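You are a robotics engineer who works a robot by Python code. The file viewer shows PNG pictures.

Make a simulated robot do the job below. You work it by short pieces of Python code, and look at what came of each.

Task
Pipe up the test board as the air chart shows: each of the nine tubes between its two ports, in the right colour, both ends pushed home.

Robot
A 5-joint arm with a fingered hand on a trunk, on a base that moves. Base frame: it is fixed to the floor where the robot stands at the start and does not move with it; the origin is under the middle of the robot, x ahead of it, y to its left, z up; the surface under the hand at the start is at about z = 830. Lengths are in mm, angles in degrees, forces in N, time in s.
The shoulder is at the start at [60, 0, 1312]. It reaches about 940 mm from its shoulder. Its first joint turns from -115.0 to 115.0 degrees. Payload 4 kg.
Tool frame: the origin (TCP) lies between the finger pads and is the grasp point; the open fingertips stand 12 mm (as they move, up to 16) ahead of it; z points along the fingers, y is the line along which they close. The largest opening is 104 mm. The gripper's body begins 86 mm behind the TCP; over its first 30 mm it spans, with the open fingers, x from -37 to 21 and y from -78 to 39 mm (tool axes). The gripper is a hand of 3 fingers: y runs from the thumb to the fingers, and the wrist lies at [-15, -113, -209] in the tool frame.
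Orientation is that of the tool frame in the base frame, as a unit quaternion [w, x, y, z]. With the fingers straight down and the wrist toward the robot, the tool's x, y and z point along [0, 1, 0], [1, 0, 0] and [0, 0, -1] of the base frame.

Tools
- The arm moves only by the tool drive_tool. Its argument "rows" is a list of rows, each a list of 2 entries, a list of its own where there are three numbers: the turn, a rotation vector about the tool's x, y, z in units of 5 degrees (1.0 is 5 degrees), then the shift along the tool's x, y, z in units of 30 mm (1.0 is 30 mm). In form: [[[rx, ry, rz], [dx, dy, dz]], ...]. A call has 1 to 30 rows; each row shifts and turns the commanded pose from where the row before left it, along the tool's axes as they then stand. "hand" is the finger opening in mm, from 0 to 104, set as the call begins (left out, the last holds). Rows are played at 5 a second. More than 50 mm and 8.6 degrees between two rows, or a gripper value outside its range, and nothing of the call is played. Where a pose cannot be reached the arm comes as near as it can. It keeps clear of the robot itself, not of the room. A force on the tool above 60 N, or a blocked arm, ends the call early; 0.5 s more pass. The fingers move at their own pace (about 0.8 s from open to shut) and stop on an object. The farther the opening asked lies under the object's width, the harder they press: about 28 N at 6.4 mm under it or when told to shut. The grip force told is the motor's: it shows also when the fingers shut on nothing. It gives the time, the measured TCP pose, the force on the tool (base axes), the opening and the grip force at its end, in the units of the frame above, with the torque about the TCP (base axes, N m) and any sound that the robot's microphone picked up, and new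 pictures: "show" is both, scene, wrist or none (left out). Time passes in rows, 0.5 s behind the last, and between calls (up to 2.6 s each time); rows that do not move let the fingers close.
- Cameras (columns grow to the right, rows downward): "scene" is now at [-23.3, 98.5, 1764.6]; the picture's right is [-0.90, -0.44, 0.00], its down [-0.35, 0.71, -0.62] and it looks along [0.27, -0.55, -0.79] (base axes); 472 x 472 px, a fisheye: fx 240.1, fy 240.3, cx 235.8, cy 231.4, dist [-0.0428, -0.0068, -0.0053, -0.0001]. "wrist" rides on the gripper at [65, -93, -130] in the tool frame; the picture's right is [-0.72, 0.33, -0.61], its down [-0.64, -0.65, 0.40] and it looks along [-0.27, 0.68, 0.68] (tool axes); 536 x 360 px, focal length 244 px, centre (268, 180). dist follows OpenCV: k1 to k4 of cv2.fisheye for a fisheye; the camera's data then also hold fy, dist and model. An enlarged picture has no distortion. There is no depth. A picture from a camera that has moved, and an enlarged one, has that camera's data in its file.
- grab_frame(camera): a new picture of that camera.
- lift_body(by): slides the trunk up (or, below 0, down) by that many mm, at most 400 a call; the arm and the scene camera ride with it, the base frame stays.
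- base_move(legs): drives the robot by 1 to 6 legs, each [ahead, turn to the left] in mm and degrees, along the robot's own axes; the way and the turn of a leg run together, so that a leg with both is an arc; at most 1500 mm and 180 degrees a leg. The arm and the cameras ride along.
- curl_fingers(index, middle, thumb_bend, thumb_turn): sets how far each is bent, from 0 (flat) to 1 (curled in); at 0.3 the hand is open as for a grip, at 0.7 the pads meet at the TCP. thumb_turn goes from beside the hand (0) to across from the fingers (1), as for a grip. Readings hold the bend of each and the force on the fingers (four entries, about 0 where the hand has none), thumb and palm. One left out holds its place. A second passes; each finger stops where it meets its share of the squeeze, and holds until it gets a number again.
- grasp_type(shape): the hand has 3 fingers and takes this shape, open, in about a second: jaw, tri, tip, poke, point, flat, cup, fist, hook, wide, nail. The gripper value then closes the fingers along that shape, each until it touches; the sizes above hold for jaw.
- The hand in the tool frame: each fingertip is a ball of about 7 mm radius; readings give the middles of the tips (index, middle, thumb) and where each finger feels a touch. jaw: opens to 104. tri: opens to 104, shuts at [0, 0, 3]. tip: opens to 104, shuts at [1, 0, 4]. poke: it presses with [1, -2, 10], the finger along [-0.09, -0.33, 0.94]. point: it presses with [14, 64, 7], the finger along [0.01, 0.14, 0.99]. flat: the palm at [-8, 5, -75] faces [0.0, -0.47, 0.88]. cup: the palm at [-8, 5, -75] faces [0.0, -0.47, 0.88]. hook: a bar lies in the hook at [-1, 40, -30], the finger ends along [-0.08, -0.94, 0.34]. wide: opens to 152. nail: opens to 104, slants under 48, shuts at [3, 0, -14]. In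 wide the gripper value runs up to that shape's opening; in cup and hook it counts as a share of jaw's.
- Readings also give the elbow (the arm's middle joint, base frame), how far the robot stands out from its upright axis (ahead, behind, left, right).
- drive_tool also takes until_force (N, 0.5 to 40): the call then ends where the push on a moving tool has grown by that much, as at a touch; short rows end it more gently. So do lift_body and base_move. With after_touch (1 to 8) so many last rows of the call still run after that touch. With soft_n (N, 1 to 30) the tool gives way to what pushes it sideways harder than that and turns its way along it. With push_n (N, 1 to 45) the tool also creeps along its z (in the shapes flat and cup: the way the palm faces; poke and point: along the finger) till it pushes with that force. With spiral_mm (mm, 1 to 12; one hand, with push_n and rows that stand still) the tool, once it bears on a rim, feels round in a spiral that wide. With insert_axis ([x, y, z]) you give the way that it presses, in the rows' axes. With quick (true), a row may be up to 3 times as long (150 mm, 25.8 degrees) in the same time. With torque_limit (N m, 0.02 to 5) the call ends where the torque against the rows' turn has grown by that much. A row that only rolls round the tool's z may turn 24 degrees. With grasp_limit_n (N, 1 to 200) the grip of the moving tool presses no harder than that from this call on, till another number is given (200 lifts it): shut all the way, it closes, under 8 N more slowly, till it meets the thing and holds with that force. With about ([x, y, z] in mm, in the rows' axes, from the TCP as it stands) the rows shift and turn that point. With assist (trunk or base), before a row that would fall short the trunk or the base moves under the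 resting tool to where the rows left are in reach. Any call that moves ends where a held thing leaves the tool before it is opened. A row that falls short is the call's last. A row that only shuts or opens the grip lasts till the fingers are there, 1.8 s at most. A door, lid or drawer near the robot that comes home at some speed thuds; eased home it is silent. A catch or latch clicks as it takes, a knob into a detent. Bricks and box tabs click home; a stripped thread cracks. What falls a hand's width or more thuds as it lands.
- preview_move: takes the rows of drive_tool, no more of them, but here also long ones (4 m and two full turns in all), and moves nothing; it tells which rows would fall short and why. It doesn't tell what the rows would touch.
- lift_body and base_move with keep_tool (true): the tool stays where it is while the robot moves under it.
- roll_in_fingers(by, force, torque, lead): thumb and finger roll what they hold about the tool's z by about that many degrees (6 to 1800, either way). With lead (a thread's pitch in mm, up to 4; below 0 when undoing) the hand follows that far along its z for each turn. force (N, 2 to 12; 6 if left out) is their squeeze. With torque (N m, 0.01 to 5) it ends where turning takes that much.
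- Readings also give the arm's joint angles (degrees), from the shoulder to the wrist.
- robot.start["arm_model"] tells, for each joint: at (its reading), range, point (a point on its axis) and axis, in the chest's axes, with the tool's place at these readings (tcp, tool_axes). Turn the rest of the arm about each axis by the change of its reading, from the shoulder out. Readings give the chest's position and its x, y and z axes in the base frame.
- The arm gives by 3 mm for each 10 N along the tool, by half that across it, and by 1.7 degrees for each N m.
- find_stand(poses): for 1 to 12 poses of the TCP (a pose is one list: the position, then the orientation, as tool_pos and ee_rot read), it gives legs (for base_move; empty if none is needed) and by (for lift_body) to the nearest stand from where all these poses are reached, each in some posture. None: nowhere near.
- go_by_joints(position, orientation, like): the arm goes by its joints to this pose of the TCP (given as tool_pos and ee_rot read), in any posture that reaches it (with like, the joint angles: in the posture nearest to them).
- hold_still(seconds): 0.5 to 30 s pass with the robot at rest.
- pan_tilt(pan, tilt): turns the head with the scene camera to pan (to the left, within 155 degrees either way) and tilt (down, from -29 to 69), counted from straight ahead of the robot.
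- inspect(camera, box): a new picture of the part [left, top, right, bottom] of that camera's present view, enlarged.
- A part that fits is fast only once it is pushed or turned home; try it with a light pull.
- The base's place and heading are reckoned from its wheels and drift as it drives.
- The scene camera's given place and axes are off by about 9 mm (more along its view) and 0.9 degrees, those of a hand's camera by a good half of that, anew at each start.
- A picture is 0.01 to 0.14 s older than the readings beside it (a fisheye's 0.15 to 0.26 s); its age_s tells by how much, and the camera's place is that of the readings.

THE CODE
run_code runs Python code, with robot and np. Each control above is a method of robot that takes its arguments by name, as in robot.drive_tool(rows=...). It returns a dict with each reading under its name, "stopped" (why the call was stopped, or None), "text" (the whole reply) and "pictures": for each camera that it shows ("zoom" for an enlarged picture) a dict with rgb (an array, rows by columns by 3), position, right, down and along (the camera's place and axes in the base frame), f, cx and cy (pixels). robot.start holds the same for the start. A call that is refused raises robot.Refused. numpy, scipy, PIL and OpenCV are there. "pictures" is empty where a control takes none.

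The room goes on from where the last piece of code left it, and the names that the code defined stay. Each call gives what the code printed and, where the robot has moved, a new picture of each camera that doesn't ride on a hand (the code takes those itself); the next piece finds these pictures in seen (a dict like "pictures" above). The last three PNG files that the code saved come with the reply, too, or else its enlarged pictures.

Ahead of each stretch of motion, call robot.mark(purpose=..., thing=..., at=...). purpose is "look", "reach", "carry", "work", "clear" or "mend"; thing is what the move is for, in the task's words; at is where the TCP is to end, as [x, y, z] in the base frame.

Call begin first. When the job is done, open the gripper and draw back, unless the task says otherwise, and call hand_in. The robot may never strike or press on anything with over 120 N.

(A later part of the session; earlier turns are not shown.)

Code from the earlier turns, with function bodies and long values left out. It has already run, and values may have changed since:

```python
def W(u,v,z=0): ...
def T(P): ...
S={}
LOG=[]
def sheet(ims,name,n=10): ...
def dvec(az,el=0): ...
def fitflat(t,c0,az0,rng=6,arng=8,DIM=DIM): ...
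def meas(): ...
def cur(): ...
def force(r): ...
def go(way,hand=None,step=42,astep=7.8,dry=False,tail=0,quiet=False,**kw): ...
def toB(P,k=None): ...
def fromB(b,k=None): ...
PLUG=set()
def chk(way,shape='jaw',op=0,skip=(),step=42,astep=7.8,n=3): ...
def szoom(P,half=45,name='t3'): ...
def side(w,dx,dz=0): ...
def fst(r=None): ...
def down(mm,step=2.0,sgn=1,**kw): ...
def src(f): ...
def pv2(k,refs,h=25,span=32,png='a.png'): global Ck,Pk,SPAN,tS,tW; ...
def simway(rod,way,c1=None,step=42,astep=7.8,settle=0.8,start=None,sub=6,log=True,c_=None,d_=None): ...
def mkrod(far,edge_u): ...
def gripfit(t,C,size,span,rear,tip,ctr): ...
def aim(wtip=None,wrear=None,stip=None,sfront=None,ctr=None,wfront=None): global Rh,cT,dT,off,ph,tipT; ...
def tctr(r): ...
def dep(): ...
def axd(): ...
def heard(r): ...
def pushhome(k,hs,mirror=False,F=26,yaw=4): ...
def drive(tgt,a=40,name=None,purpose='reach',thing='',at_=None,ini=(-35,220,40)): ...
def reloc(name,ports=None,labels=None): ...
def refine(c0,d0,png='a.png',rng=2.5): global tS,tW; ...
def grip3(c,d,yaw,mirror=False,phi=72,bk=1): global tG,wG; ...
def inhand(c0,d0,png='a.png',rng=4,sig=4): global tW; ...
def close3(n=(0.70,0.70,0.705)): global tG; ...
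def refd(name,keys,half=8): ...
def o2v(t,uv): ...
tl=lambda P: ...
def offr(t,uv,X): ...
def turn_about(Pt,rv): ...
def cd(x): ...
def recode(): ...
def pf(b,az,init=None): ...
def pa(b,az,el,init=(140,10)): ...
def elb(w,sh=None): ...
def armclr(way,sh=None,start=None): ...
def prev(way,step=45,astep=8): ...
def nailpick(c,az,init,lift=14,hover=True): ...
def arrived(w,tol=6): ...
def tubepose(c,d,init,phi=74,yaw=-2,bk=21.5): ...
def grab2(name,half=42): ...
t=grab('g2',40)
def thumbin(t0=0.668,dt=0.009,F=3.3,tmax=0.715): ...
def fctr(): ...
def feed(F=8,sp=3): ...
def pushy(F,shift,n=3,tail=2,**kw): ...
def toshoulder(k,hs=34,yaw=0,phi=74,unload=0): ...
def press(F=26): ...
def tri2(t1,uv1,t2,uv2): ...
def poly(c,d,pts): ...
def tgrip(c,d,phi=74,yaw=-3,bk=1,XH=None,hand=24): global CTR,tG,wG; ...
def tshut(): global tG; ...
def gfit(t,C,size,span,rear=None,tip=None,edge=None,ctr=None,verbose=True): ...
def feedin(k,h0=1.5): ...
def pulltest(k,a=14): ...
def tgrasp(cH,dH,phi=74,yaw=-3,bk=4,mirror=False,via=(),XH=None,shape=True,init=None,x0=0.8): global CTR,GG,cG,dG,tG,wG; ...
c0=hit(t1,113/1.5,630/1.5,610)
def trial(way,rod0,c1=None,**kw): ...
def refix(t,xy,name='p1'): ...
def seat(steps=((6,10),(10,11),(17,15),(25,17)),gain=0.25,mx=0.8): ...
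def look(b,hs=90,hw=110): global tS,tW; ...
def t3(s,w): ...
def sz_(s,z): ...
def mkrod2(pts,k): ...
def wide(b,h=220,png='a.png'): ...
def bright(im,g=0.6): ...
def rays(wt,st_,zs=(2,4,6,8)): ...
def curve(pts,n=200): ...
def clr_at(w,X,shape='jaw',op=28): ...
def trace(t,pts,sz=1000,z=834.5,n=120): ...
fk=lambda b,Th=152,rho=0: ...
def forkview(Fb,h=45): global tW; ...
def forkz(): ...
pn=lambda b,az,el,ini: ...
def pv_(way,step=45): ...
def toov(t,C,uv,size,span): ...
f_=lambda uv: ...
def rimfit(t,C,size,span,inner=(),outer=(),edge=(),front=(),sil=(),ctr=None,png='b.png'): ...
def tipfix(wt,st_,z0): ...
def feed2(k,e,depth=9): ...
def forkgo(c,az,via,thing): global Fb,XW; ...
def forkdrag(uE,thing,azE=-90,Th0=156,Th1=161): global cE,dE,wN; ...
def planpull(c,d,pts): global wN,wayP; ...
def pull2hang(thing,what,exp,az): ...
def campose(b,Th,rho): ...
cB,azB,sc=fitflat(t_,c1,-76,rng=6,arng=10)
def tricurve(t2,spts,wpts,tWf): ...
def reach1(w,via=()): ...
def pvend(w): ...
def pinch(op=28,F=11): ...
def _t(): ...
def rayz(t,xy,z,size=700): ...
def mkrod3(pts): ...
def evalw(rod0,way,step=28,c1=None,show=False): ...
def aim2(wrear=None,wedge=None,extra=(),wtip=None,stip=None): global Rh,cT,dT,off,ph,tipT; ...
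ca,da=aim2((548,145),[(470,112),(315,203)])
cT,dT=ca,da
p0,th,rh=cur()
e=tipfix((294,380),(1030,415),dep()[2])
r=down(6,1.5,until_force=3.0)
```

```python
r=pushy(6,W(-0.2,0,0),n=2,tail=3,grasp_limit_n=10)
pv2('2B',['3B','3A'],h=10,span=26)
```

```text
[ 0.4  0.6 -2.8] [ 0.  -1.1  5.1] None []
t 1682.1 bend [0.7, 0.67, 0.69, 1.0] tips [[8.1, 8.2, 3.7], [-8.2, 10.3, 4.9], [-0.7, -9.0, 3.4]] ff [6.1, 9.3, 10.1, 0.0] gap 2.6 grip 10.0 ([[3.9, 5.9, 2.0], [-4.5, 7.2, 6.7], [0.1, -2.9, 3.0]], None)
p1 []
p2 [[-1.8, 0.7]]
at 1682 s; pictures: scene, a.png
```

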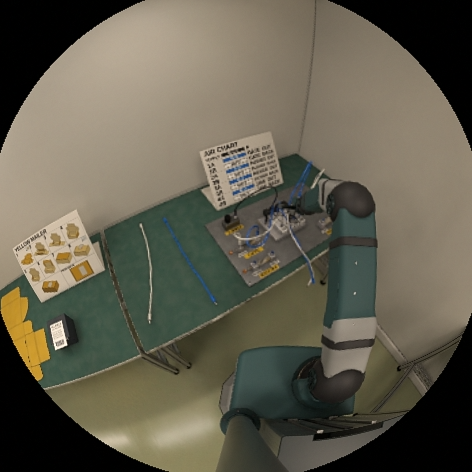

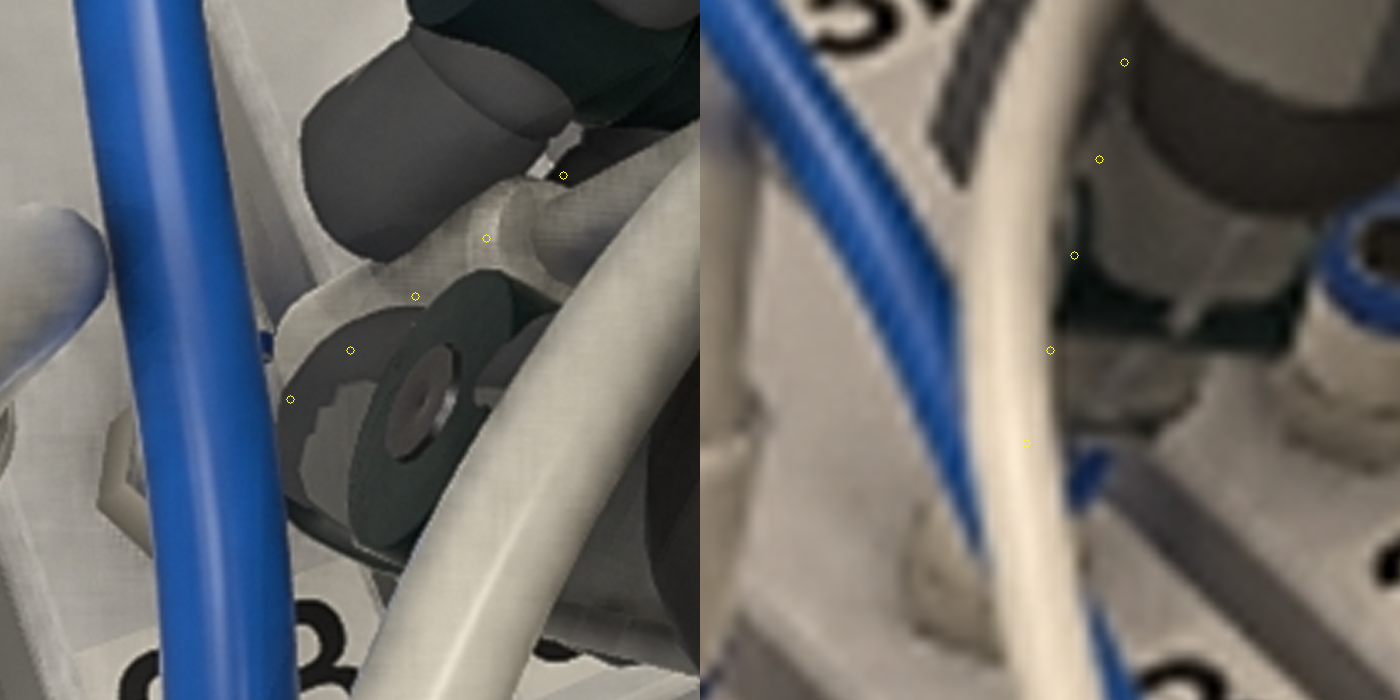

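```python
p0,th,rh=cur(); print(T(p0-meas()[0]).round(1))
tgt=meas()[0]+W(1.0,0.9,4.2)
r=go([(meas()[0]+[0,0,3.0],th,rh),(tgt,th,rh)],step=2.5,quiet=True,grasp_limit_n=8); fst(r); print(T(force(r)).round(1),dep())
pv2('2B',['3B','3A'],h=4,span=15)
```

```text
[-0.1  0.3 -1.5]
t 1683.3 bend [0.7, 0.67, 0.69, 1.0] tips [[8.1, 8.2, 3.7], [-8.9, 8.8, 4.5], [-0.7, -9.0, 3.4]] ff [4.9, 6.8, 8.8, 0.0] gap 2.5 grip 7.9 ([[4.0, 6.9, 3.5], [-5.2, 6.4, 4.5], [-0.1, -3.9, 2.8]], None)
[-1.4 -0.7  0. ] [1.7 1.6 0.4]
p1 []
p2 [[-1.7, 0.9]]
at 1683 s; pictures: scene, a.png
```

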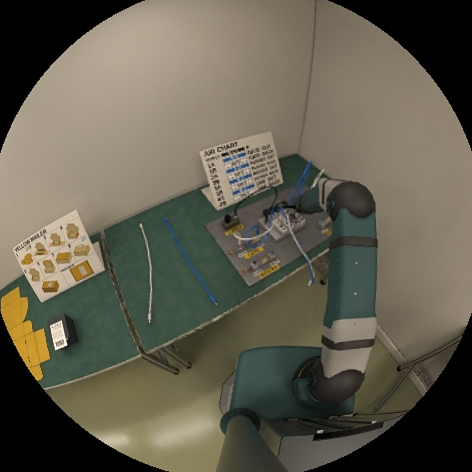

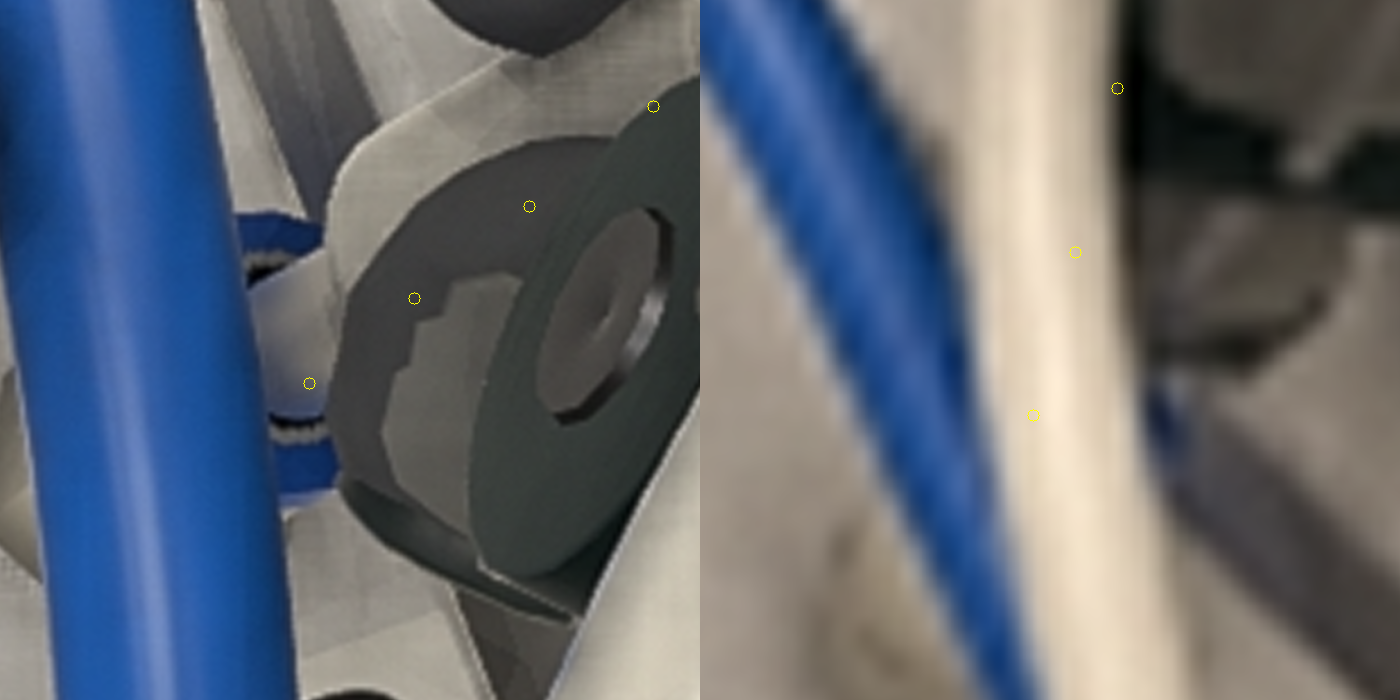

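```python
p0,th,rh=cur(); r=go([(p0+W(0.7,0.35,0),th,rh)],step=3,quiet=True)
r=down(9,1.5,until_force=2.5); print(dep(),T(force(r)).round(1),r['stopped']); fst(r)
pv2('2B',['3B','3A'],h=4,span=15)
```

```text
[ 0.6  2.6 -1.2] [-1.3 -1.2  0.3] stopped in row 3: the force on the tool changed by as much as was asked; the commanded pose now lies on the row's line, as far along as the tool got
t 1685.0 bend [0.7, 0.67, 0.69, 1.0] tips [[8.1, 8.2, 3.7], [-8.9, 8.8, 4.5], [-0.7, -9.0, 3.4]] ff [5.0, 7.3, 8.9, 0.1] gap 2.6 grip 7.7 ([[3.5, 5.8, 2.3], [-4.5, 6.7, 5.2], [0.5, -2.9, 3.2]], "stopped in row 3: the force on the tool changed by as much as was asked; the commanded pose now lies on the row's line, as far along as the tool got")
p1 []
p2 [[-1.9, 0.8]]
at 1685 s; pictures: scene, a.png
```

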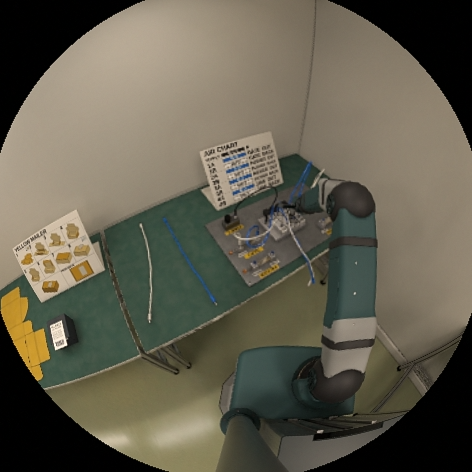

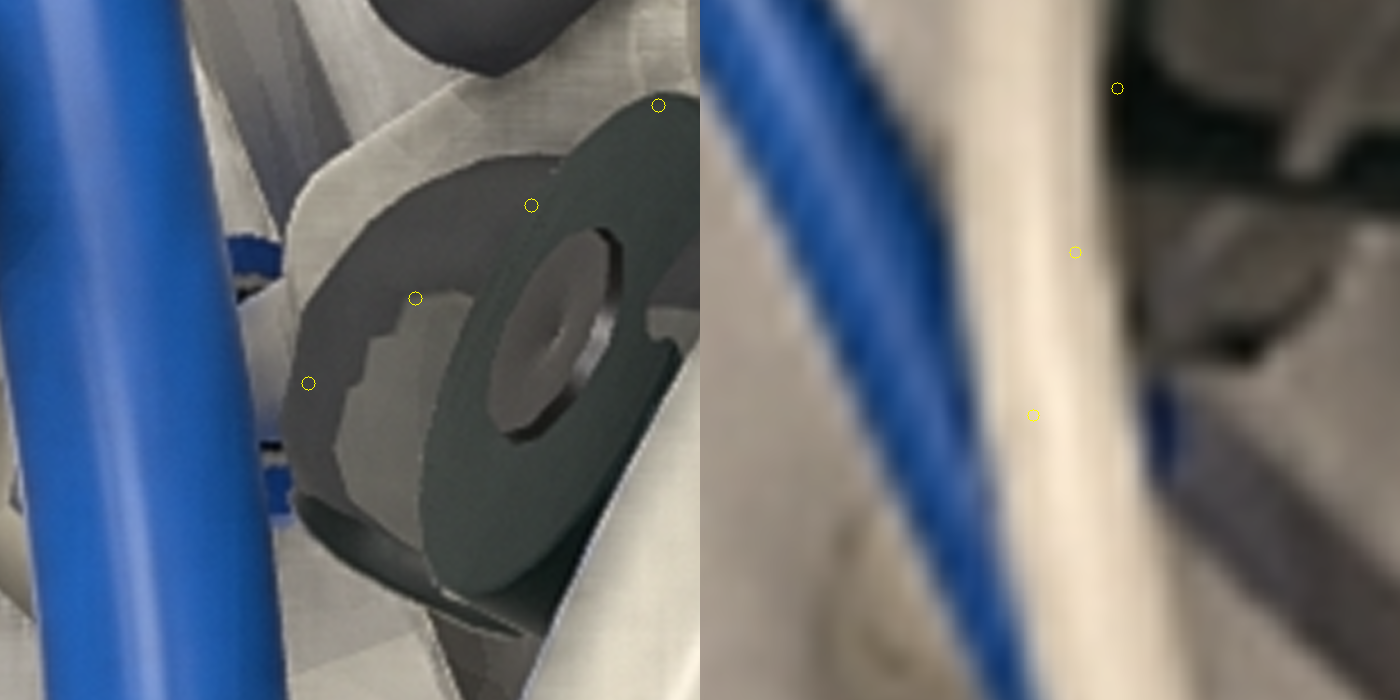

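```python
p0,th,rh=cur(); r=go([(p0+W(-0.6,-1.2,0),th,rh)],step=3,quiet=True); print(dep(),T(force(r)).round(1))
r=seat(steps=((6,10),(10,12)))
pv2('2B',['3B','3A'],h=10,span=22)
```

```text
[ 1.3  2.3 -0.6] [-0.7 -0.6 -0.1]
[ 1.6  1.3 -2.4] [-1.1 -1.8  5.4] None []
t 1686.5 bend [0.7, 0.68, 0.69, 1.0] tips [[8.1, 8.2, 3.7], [-9.5, 8.7, 3.6], [0.4, -8.4, 2.4]] ff [6.4, 8.0, 10.9, 0.0] gap 2.5 grip 10.1 ([[4.0, 5.2, 3.2], [-4.6, 7.0, 5.1], [-0.4, -2.8, 3.0]], None)
[ 2.2  1.5 -4.1] [-0.6  0.1  8.3] None []
t 1687.8 bend [0.7, 0.68, 0.69, 1.0] tips [[9.1, 8.5, 3.0], [-8.1, 8.5, 4.8], [0.4, -8.4, 2.4]] ff [7.5, 10.3, 13.3, 0.0] gap 2.9 grip 12.1 ([[4.9, 6.4, 3.0], [-4.1, 7.0, 5.7], [1.1, -3.0, 3.0]], None)
p1 []
p2 []
at 1688 s; pictures: scene, a.png
```

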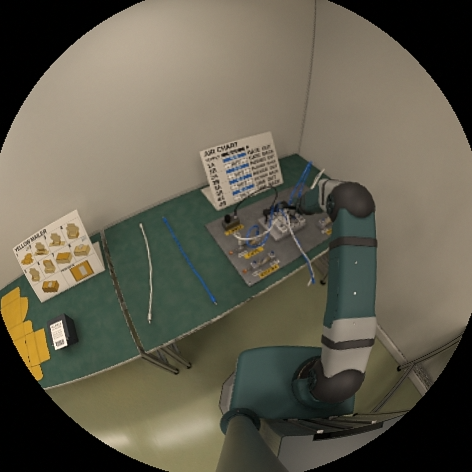

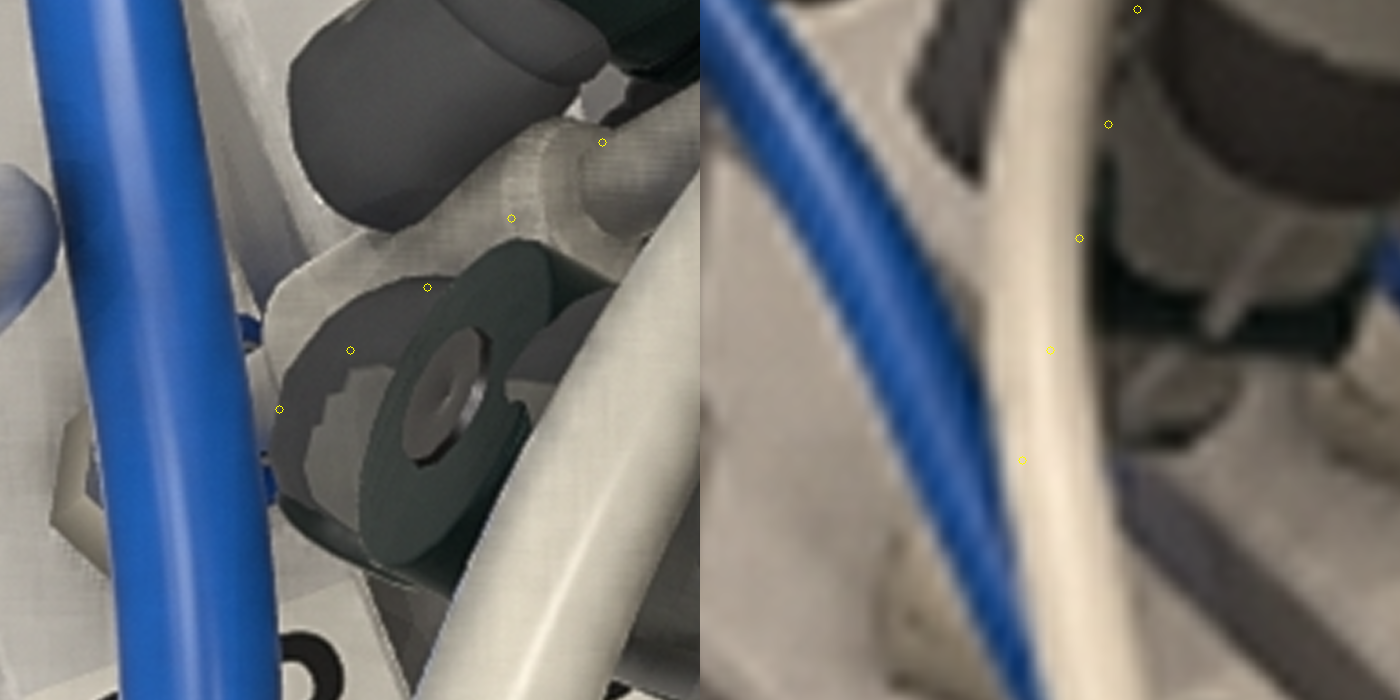

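```python
idx=[i for i,l in enumerate(LOG) if 'wrist_force' in l and l['wrist_force'][2]>4]
last=-10
for i in idx:
    if i-last>3:
        print('---'); 
        for j in range(max(i-3,0),i): print('   ',j,LOG[j]['clock'],toB(LOG[j]['p']).round(1),LOG[j]['wrist_force'][2])
    print(i,LOG[i]['clock'],toB(LOG[i]['p']).round(1),LOG[i]['wrist_force'][2],LOG[i]['grip_force']); last=i
```

```text
---
    8 26.3 [-71.6 246.9 847.6] 0.0
    9 27.7 [-73.3 248.  845.1] 0.2
    10 29.3 [-75.5 247.2 845.1] 0.4
11 30.8 [-75.7 247.8 848.6] 14.0 6.4
---
    13 33.2 [-76.6 248.4 866.6] 0.0
    14 35.5 [-76.6 248.4 866.6] 0.3
    15 36.9 [-74.8 239.3 831. ] 0.7
16 39.0 [-74.9 239.1 831. ] 4.3 0.1
---
    52 150.7 [ 468.3 -174.9  300.7] -0.2
    53 154.8 [ 468.6 -175.2   49.6] 0.1
    54 156.2 [ 466.9 -176.4   -2.5] 0.5
55 157.5 [ 470.2 -174.8   -7.5] 4.7 0.0
---
    130 357.9 [ 83.1 550.9 934.9] -0.4
    131 363.5 [ 82.2 551.4 925.1] -0.5
    132 367.3 [ 83.7 550.6 917.5] 0.1
133 368.6 [ 83.3 551.3 914.2] 9.0 12.3
134 370.1 [ 83.3 552.5 910.3] 13.7 13.3
135 371.6 [ 83.1 552.9 902.2] 13.7 14.4
---
    138 376.0 [114.5 547.3 924.8] -0.1
    139 376.7 [ 82.6 553.4 917.7] 0.1
    140 378.0 [ 80.8 549.9 918. ] 1.1
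141 379.0 [ 83.3 549.6 917.6] 11.6 19.0
142 379.8 [ 81.2 551.1 916. ] 16.8 19.9
143 380.9 [ 83.1 550.4 906.9] 11.3 16.9
---
    144 382.1 [ 83.2 553.3 902.7] -0.2
    145 383.1 [ 87.8 550.7 932.2] -0.3
    146 385.7 [ 87.6 550.7 932.2] 1.1
147 386.7 [ 86.5 550.2 930.8] 6.9 5.2
148 387.9 [ 87.6 551.4 929.6] 12.3 5.2
149 388.7 [ 87.5 550.7 924.2] 18.3 5.1
150 389.6 [ 87.8 551.8 923.6] 26.9 4.9
151 390.4 [ 87.5 552.  923.3] 32.0 4.7
---
    257 614.3 [198.  459.1 921.7] 1.4
    258 615.8 [196.8 462.8 921.2] 3.9
    259 616.6 [195.9 463.7 922.1] 3.7
260 618.6 [194.5 465.  915. ] 12.0 5.4
261 620.8 [193.5 465.3 906.7] 26.2 5.3
262 622.2 [193.4 464.  909.7] 9.1 4.6
---
    342 839.3 [358.2 465.2 949.1] -0.2
    343 840.6 [356.5 465.2 935.7] 0.0
    344 842.6 [358.9 464.8 927.7] 0.1
345 843.9 [358.4 464.8 923.4] 7.3 8.0
348 849.1 [362.7 465.1 931.5] 25.2 5.1
349 850.2 [361.9 465.1 933.1] 7.4 4.9
---
    423 975.0 [437.6 486.  921.8] 0.4
    424 976.5 [437.3 484.9 921.3] 0.1
    425 981.9 [436.1 483.9 915.4] 2.5
426 983.0 [437.5 482.9 914.9] 10.7 11.8
427 984.5 [436.8 482.1 914.6] 10.4 11.9
428 985.6 [436.5 482.2 907.9] 16.3 15.2
429 986.2 [436.3 482.  907.9] 11.2 13.8
432 992.2 [443.1 482.7 928.9] 27.2 5.6
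---
    506 1144.2 [353.7 386.7 932.2] 0.1
    507 1145.3 [353.7 387.4 929.2] 3.6
    508 1146.0 [354.8 387.6 927.4] 2.8
509 1147.6 [353.9 387.4 924.9] 23.0 27.6
510 1148.5 [354.1 386.3 924.5] 25.9 27.9
511 1149.7 [353.7 386.1 923.7] 22.8 27.8
512 1151.1 [354.8 384.3 922. ] 27.1 28.0
513 1152.0 [355.7 383.4 922.3] 12.9 7.7
---
    515 1154.7 [353.8 386.7 937.6] 0.5
    516 1163.5 [355.1 385.5 938.3] -0.2
    517 1165.6 [355.7 385.  938.5] 3.5
518 1168.0 [354.5 388.  929.1] 24.9 4.9
---
    533 1195.2 [524.  485.  924.5] -0.1
    534 1196.3 [524.4 484.8 922.9] 0.1
    535 1197.8 [524.1 483.3 919.6] 2.4
536 1199.7 [524.7 483.9 916.9] 9.0 11.0
537 1201.3 [525.6 484.5 914.7] 15.2 15.0
538 1202.9 [524.9 483.9 905.9] 23.2 17.0
---
    582 1313.8 [138.  407.3 918.5] 1.3
    583 1314.5 [138.2 408.1 919. ] 0.1
    584 1316.0 [139.1 409.  913. ] -0.3
585 1317.5 [139.2 409.3 910.2] 4.4 9.8
586 1318.8 [139.1 408.5 905.6] 8.0 11.5
587 1320.0 [139.  406.7 903.2] 15.1 14.5
588 1321.6 [141.2 408.3 897.2] 23.5 17.1
---
    600 1344.2 [258.7 463.  937.2] -0.2
    601 1345.0 [259.  464.3 930.2] -0.5
    602 1346.5 [259.9 463.4 926.3] -0.9
603 1348.0 [258.7 463.  923.9] 4.8 10.1
604 1349.2 [258.7 462.1 922.4] 9.2 12.0
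605 1350.4 [259.  462.  919.5] 16.2 15.9
606 1351.9 [257.8 459.9 918.6] 7.2 13.3
607 1353.3 [256.9 460.3 911.5] 9.6 15.4
608 1354.6 [257.7 460.2 907.2] 14.7 14.7
---
    637 1434.6 [ 53.9 409.5 914.9] -0.5
    638 1436.5 [ 53.7 409.9 907.8] 0.9
    639 1438.0 [ 54.6 409.1 905.7] 3.5
640 1439.2 [ 53.7 408.6 904.8] 9.6 11.4
641 1440.4 [ 53.  408.8 900.3] 15.3 14.2
642 1442.0 [ 53.5 409.3 894.4] 25.2 16.5
---
    652 1460.8 [257.4 391.5 937.9] 0.6
    653 1461.6 [258.5 390.6 938.3] -0.3
    654 1463.7 [258.2 391.6 931.4] 0.9
655 1464.8 [258.5 392.  928.8] 5.7 10.2
656 1466.0 [258.8 390.3 924.7] 8.0 11.9
657 1467.5 [258.5 391.2 918.7] 9.8 14.7
---
    677 1528.1 [293.8 464.3 936.8] 0.0
    678 1530.0 [293.8 464.2 930.8] 0.9
    679 1531.4 [293.9 464.8 928.4] 3.7
680 1532.5 [294.9 464.1 926. ] 8.5 12.3
681 1534.0 [290.8 461.9 917.8] 12.1 14.9
683 1536.7 [293.3 461.2 916. ] 12.4 3.8
684 1538.1 [293.2 460.2 909.3] 18.7 3.7
685 1539.6 [292.3 460.3 907.8] 25.1 4.0
686 1541.4 [293.1 459.7 906.7] 4.1 4.4
687 1543.9 [288.1 454.2 908.8] 4.8 2.1
---
    693 1555.4 [296.7 464.9 921.3] 0.5
    694 1557.0 [296.3 465.2 921.6] 0.0
    695 1557.6 [296.1 464.8 922.7] -0.1
696 1558.8 [295.9 465.  919.9] 10.1 11.5
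697 1559.9 [295.  463.5 912.8] 15.2 12.2
---
    734 1678.2 [294.5 390.9 932.9] 0.6
    735 1679.8 [295.1 391.  928. ] 0.0
    736 1680.9 [295.2 390.8 927.7] 1.0
737 1682.1 [295.6 389.2 926.7] 5.1 10.0
---
    739 1683.8 [296.3 391.5 930.9] 0.3
    740 1685.0 [295.3 392.6 929.4] 0.3
    741 1685.3 [295.6 392.3 929.4] -0.1
742 1686.5 [296.3 390.5 927.2] 5.4 10.1
743 1687.8 [297.8 391.3 925.7] 8.3 12.1
at 1688 s; pictures: none, as the robot has not moved
```

```python
r=pushy(15,W(-1.2,0.6,0),n=2,tail=3,grasp_limit_n=12)
pv2('2B',['3B','3A'],h=10,span=22)
```

```text
[ 1.6  1.8 -6.2] [-1.7  0.3 12.8] None []
t 1689.0 bend [0.7, 0.68, 0.69, 1.0] tips [[9.1, 8.5, 3.0], [-8.1, 8.5, 4.8], [0.0, -7.4, 1.6]] ff [8.5, 11.3, 13.9, 0.0] gap 3.3 grip 12.0 ([[5.3, 5.9, 3.8], [-3.9, 6.8, 8.3], [-0.2, -2.1, 3.3]], None)
p1 []
p2 []
at 1689 s; pictures: scene, a.png
```

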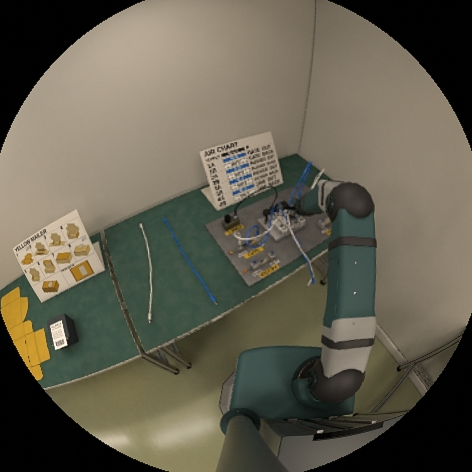

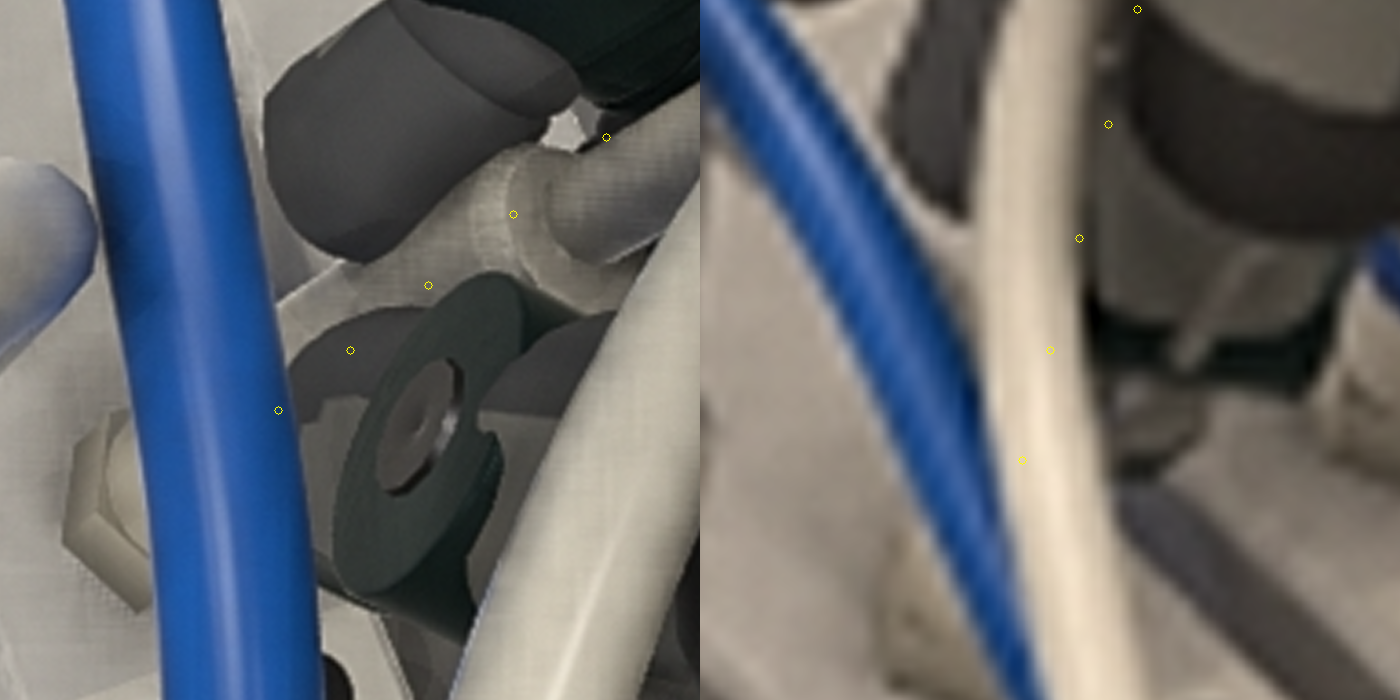

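```python
r=pushy(22,W(-0.6,0.3,0),n=2,tail=4,grasp_limit_n=12)
pv2('2B',['3B','3A'],h=10,span=22)
```

```text
[  0.3   2.3 -14.3] [-3.8  0.5 12.9] None []
t 1690.5 bend [0.7, 0.69, 0.69, 1.0] tips [[9.1, 8.5, 3.0], [-7.5, 8.3, 3.8], [0.0, -7.4, 1.6]] ff [9.6, 10.0, 14.0, 0.0] gap 3.4 grip 12.4 ([[6.2, 6.7, 2.9], [-4.0, 5.9, 4.5], [-0.6, -3.6, 3.2]], None)
p1 []
p2 []
at 1690 s; pictures: scene, a.png
```

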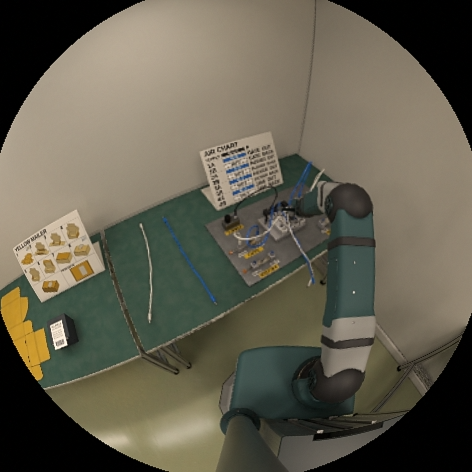

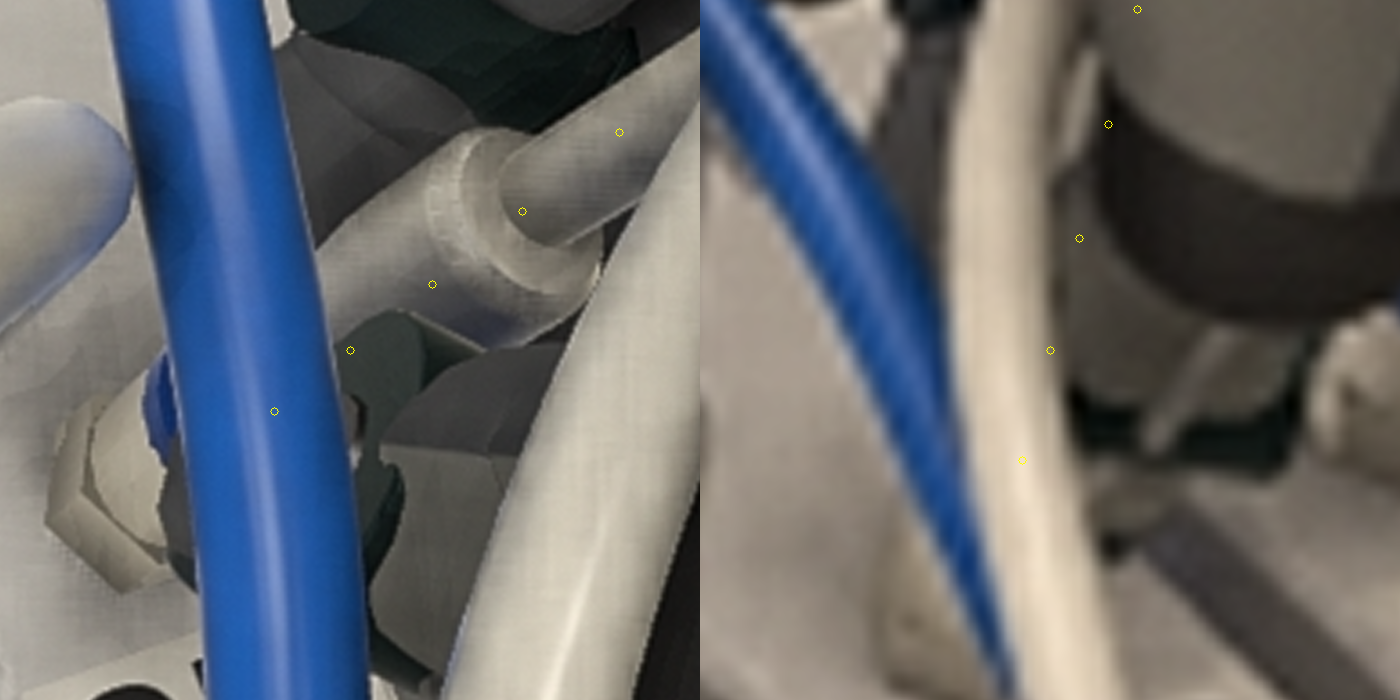

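```python
for i in (536,537,538,586,587,588,604,605,606,607,608,640,641,642,656,657,680,681,696,697,len(LOG)-3,len(LOG)-2,len(LOG)-1):
    l=LOG[i]; print(i,l['fingertips'].round(1).tolist(),l['grip_force'],T(l['wrist_force']).round(1),l['joint angles'][-1],round(l['p'][2],1))
```

```text
536 [[9.3, 6.9, 2.8], [-9.2, 9.9, 4.2], [-0.7, -8.3, 2.3]] 11.0 [-0.6  0.7  9. ] 11.0 916.9
537 [[8.6, 5.9, 2.6], [-9.2, 9.9, 4.2], [-0.7, -8.3, 2.3]] 15.0 [-1.2 -1.1 15.2] 11.0 914.7
538 [[8.8, 6.2, 3.5], [-9.5, 6.3, 2.8], [-1.6, -7.3, 1.7]] 17.0 [-2.5 -1.5 23.2] 11.0 905.9
586 [[8.9, 4.5, 3.0], [-8.6, 8.0, 3.4], [-1.0, -9.4, 2.9]] 11.5 [ 0.7 -1.4  8. ] 9.6 905.6
587 [[9.1, 5.0, 2.9], [-9.2, 7.3, 4.0], [-0.7, -7.1, 1.4]] 14.5 [-0.6 -3.7 15.1] 9.6 903.2
588 [[10.2, 5.3, 3.4], [-8.1, 5.5, 2.6], [-0.7, -7.1, 1.4]] 17.1 [-0.5 -4.8 23.5] 9.4 897.2
604 [[8.9, 11.8, 5.0], [-9.9, 2.4, 1.8], [-0.5, -5.2, 2.0]] 12.0 [-2.1 -2.1  9.2] 16.2 922.4
605 [[9.9, 10.9, 4.1], [-9.8, 1.3, 0.9], [-0.5, -5.2, 2.0]] 15.9 [-3.1 -3.9 16.2] 16.2 919.5
606 [[10.1, 12.0, 5.4], [-9.6, 3.4, 2.2], [-0.5, -5.2, 2.0]] 13.3 [-0.9  0.8  7.2] 16.2 918.6
607 [[10.1, 12.0, 5.4], [-9.0, 1.0, 2.5], [-1.7, -4.3, 2.8]] 15.4 [-2.6  1.   9.6] 16.2 911.5
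608 [[10.1, 12.0, 5.4], [-9.2, 1.1, 1.7], [-1.7, -4.3, 2.8]] 14.7 [-2.9  0.6 14.7] 16.3 907.2
640 [[9.3, 4.1, 3.8], [-8.1, 8.6, 5.2], [-1.0, -9.4, 3.1]] 11.4 [1.3 0.3 9.6] 24.3 904.8
641 [[9.3, 5.2, 4.1], [-8.1, 8.6, 5.2], [-1.0, -9.4, 3.1]] 14.2 [ 0.2 -0.6 15.3] 24.3 900.3
642 [[9.8, 4.0, 4.6], [-8.1, 8.7, 4.1], [-1.0, -9.4, 3.1]] 16.5 [-1.5 -1.9 25.2] 24.3 894.4
656 [[8.6, 9.2, 4.0], [-9.5, 5.9, 3.2], [-0.3, -9.2, 1.8]] 11.9 [ 1.8 -1.1  8. ] 15.2 924.7
657 [[10.9, 10.1, 5.0], [-8.1, 2.9, 1.7], [1.3, -7.2, 1.4]] 14.7 [ 0.2 -2.8  9.8] 15.2 918.7
680 [[10.1, 3.9, 4.0], [-7.9, 8.0, 5.0], [-3.2, -9.3, 3.1]] 12.3 [-0.7  1.   8.5] 1.0 926.0
681 [[7.1, -3.2, 1.9], [-9.8, 3.6, 3.0], [-2.4, -4.3, 2.1]] 14.9 [-5.9 -6.2 12.1] 0.9 917.8
696 [[9.5, 8.9, 6.0], [-9.1, 3.2, 2.1], [-2.7, -8.5, 2.9]] 11.5 [-1.3 -3.5 10.1] 6.2 919.9
697 [[9.5, 8.9, 6.0], [-9.0, -0.3, 0.4], [-2.1, -6.4, 2.4]] 12.2 [-2.9 -4.  15.2] 6.2 912.8
743 [[9.1, 8.5, 3.0], [-8.1, 8.5, 4.8], [0.4, -8.4, 2.4]] 12.1 [-0.6  0.1  8.3] 14.7 925.7
744 [[9.1, 8.5, 3.0], [-8.1, 8.5, 4.8], [0.0, -7.4, 1.6]] 12.0 [-1.7  0.3 12.8] 14.7 923.2
745 [[9.1, 8.5, 3.0], [-7.5, 8.3, 3.8], [0.0, -7.4, 1.6]] 12.4 [-3.8  0.5 12.9] 14.8 915.8
at 1690 s; pictures: none, as the robot has not moved
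```

```python
r=pushy(22,W(-1.2,0.2,0),n=2,tail=3,grasp_limit_n=15)
pv2('2B',['3B','3A'],h=10,span=22)
```

```text
[ -0.2   3.2 -19.6] [-2.1 -1.  21.2] None ['heard: snap']
t 1691.6 bend [0.69, 0.7, 0.69, 1.0] tips [[8.9, 8.5, 4.3], [-7.7, 7.2, 2.5], [-0.4, -7.6, 3.4]] ff [11.7, 30.4, 18.5, 0.0] gap 2.8 grip 15.4 ([[5.3, 6.4, 2.5], [-3.1, 5.1, 7.9], [0.6, -3.2, 2.6]], None)
p1 []
p2 [[-1.7, 1.0]]
at 1692 s; pictures: scene, a.png
```

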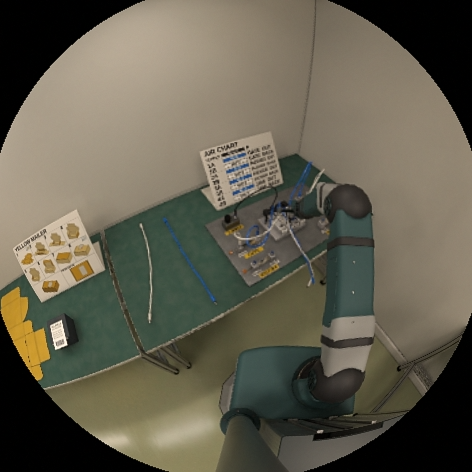

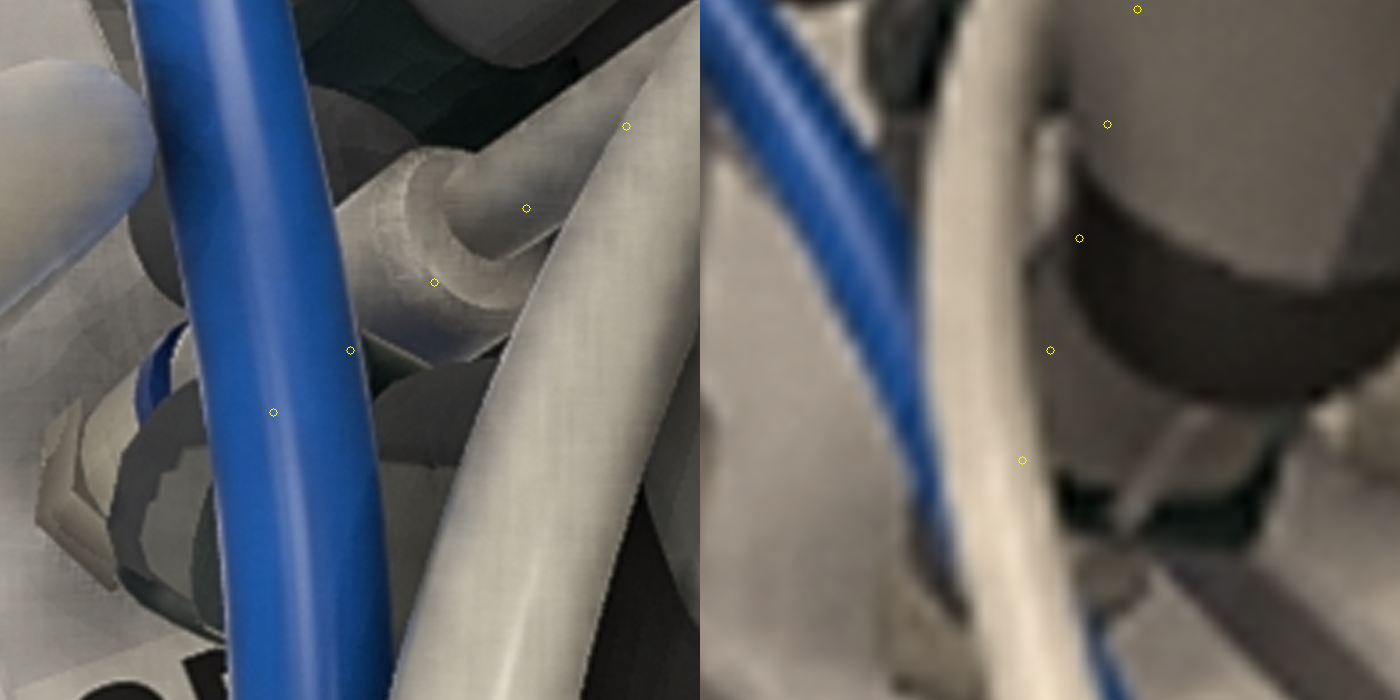

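```python
im=pulltest('2B',13); sheet([im],'a.png',1)
```

```text
pull dz 1.7 [-0.6  1.9  1. ] None
pull dz 2.0 [-1.8 -0.4 -2.1] stopped in row 4: the force on the tool changed by as much as was asked; the commanded pose now lies on the row's line, as far along as the tool got
t 1694.3 bend [0.68, 0.7, 0.69, 1.0] tips [[9.2, 8.9, 4.1], [-10.3, 7.1, 4.3], [-0.4, -7.6, 3.4]] ff [7.2, 8.1, 10.6, 0.0] gap 2.2 grip 12.2 ([[5.2, 7.3, 2.9], [-5.5, 5.7, 5.3], [-0.5, -1.5, 3.0]], "stopped in row 4: the force on the tool changed by as much as was asked; the commanded pose now lies on the row's line, as far along as the tool got")
at 1694 s; pictures: scene, a.png
```

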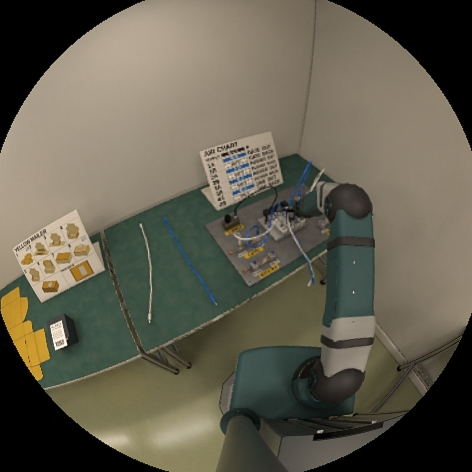

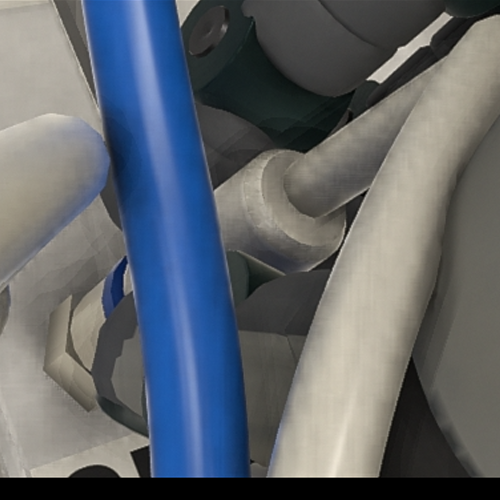

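```python
PLUG.add('2B')
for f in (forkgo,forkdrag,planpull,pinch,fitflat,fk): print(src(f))
c0=fromB([-152.3,275.2,837.5]); t=szoom(c0,45,'k1'); cB,azB=fitflat(t,c0,-94); print(toB(cB).round(1),azB)
```

```text
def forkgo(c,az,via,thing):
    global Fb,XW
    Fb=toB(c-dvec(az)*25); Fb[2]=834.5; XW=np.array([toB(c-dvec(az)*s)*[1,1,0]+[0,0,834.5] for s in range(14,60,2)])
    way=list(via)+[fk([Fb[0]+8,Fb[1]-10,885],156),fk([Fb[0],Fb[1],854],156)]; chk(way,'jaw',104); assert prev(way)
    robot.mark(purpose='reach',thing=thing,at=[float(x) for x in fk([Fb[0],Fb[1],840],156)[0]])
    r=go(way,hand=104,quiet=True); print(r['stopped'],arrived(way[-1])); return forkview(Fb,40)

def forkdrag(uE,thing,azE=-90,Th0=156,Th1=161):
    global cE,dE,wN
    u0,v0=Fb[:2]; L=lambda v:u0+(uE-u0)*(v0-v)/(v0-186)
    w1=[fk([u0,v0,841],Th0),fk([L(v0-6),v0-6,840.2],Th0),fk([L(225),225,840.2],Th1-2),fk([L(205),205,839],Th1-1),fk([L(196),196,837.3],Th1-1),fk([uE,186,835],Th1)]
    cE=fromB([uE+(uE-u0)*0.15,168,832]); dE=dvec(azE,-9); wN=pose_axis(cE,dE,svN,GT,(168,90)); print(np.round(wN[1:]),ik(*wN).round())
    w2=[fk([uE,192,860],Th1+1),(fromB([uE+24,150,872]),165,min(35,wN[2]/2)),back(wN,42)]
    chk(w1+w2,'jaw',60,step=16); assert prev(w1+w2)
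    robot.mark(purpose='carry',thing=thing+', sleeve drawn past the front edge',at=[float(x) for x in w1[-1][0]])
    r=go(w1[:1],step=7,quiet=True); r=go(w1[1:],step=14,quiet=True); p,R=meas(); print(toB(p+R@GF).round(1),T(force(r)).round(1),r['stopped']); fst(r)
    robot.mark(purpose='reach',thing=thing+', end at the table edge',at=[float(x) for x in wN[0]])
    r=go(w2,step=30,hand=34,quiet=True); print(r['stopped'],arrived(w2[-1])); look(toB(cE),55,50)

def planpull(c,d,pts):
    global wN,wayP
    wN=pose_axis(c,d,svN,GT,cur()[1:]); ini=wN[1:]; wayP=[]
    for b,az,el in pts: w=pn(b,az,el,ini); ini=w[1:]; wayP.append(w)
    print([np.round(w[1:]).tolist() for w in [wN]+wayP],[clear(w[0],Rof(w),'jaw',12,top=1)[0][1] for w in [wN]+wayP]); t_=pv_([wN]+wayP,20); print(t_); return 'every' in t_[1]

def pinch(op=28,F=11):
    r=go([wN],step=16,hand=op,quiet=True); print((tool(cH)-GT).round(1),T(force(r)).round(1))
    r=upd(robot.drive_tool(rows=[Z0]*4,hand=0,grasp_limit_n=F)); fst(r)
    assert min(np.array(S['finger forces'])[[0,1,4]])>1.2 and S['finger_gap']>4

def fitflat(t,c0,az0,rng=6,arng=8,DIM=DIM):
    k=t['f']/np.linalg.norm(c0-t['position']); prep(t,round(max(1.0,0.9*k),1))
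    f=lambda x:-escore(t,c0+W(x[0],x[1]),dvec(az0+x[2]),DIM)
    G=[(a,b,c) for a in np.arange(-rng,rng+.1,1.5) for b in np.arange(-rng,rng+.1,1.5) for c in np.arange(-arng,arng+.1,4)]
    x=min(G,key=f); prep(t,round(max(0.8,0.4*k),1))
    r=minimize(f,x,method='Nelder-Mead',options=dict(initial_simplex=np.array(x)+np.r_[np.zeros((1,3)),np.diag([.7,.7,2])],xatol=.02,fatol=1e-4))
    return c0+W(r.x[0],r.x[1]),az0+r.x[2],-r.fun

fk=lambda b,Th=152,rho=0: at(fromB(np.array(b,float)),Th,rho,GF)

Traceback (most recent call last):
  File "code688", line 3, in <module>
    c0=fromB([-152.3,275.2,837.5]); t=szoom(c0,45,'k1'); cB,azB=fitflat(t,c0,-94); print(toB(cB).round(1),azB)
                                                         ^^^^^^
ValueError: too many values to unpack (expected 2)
at 1694 s; pictures: 3935_zoom.png
```

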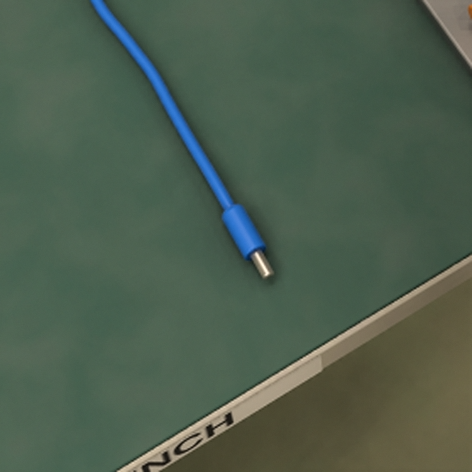

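```python
cB,azB,sc=fitflat(t,c0,-94); print(toB(cB).round(1),round(azB,1),sc)
w0=cur(); print(toB(w0[0]).round(),w0[1:])
w1=(w0[0]+[0,0,14],w0[1],w0[2]); w2=(side(w0,14)[0]+[0,0,42],w0[1],w0[2]); w3=(fromB([350,345,1000]),142,12)
chk([w1,w2,w3],'jaw',28,step=8)
via=[(fromB([330,230,1030]),146,8),(fromB([160,185,1020]),150,4),(fromB([-20,240,970]),154,0)]
print([ (np.linalg.norm((w[0]-S['sh'])[:2])).round() for w in via]); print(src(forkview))
Fb=toB(cB-dvec(azB)*25); way=[w1,w2,w3]+via+[fk([Fb[0]+8,Fb[1]-10,885],156),fk([Fb[0],Fb[1],854],156)]; print(pv_(way))
```

```text
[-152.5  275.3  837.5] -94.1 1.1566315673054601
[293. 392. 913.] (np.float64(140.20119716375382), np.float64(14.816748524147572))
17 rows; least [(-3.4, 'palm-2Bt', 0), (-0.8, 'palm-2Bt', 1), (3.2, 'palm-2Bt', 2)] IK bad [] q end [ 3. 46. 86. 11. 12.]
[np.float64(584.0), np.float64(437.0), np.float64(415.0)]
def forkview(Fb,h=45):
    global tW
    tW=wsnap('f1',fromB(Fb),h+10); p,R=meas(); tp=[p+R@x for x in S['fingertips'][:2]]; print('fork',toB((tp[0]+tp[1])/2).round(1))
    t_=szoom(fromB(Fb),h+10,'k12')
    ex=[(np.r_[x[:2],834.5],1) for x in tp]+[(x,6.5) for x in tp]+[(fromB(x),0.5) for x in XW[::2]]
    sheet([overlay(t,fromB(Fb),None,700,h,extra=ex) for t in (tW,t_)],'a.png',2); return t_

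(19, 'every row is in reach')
at 1694 s; pictures: scene
```

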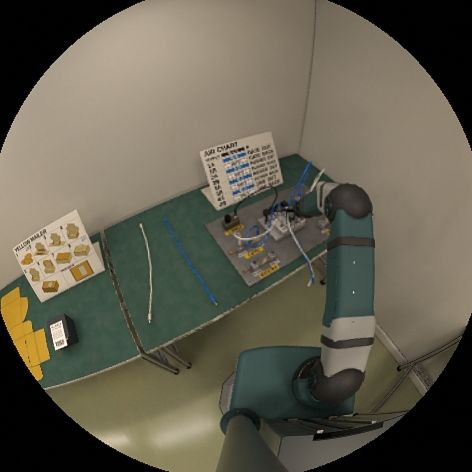

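```python
robot.mark(purpose='clear',thing='white tube at 2B',at=[float(x) for x in w3[0].round()])
r=go([(meas()[0],w0[1],w0[2])],step=3,hand=26,tail=2,quiet=True,grasp_limit_n=200); fst(r)
r=go([w1,w2,w3],step=18,quiet=True,until_force=4); print(r['stopped'],arrived(w3),T(force(r)).round(1)); fst(r)
t2=wide([310,300,880],230)
```

```text
t 1695.7 bend [0.6, 0.6, 0.58, 1.0] tips [[9.0, 20.0, 4.2], [-9.7, 20.3, 4.3], [0.2, -20.8, 2.2]] ff [0.0, 0.0, 0.1, 0.0] gap 28.3 grip 0.1 ('', None)
None True [ 0.6 -0.4 -0.1]
t 1701.0 bend [0.6, 0.6, 0.58, 1.0] tips [[9.0, 20.0, 4.2], [-9.7, 20.3, 4.3], [0.2, -20.8, 2.2]] ff [0.0, 0.0, 0.0, 0.0] gap 28.3 grip 0.0 ('', None)
at 1701 s; pictures: scene, a.png
```

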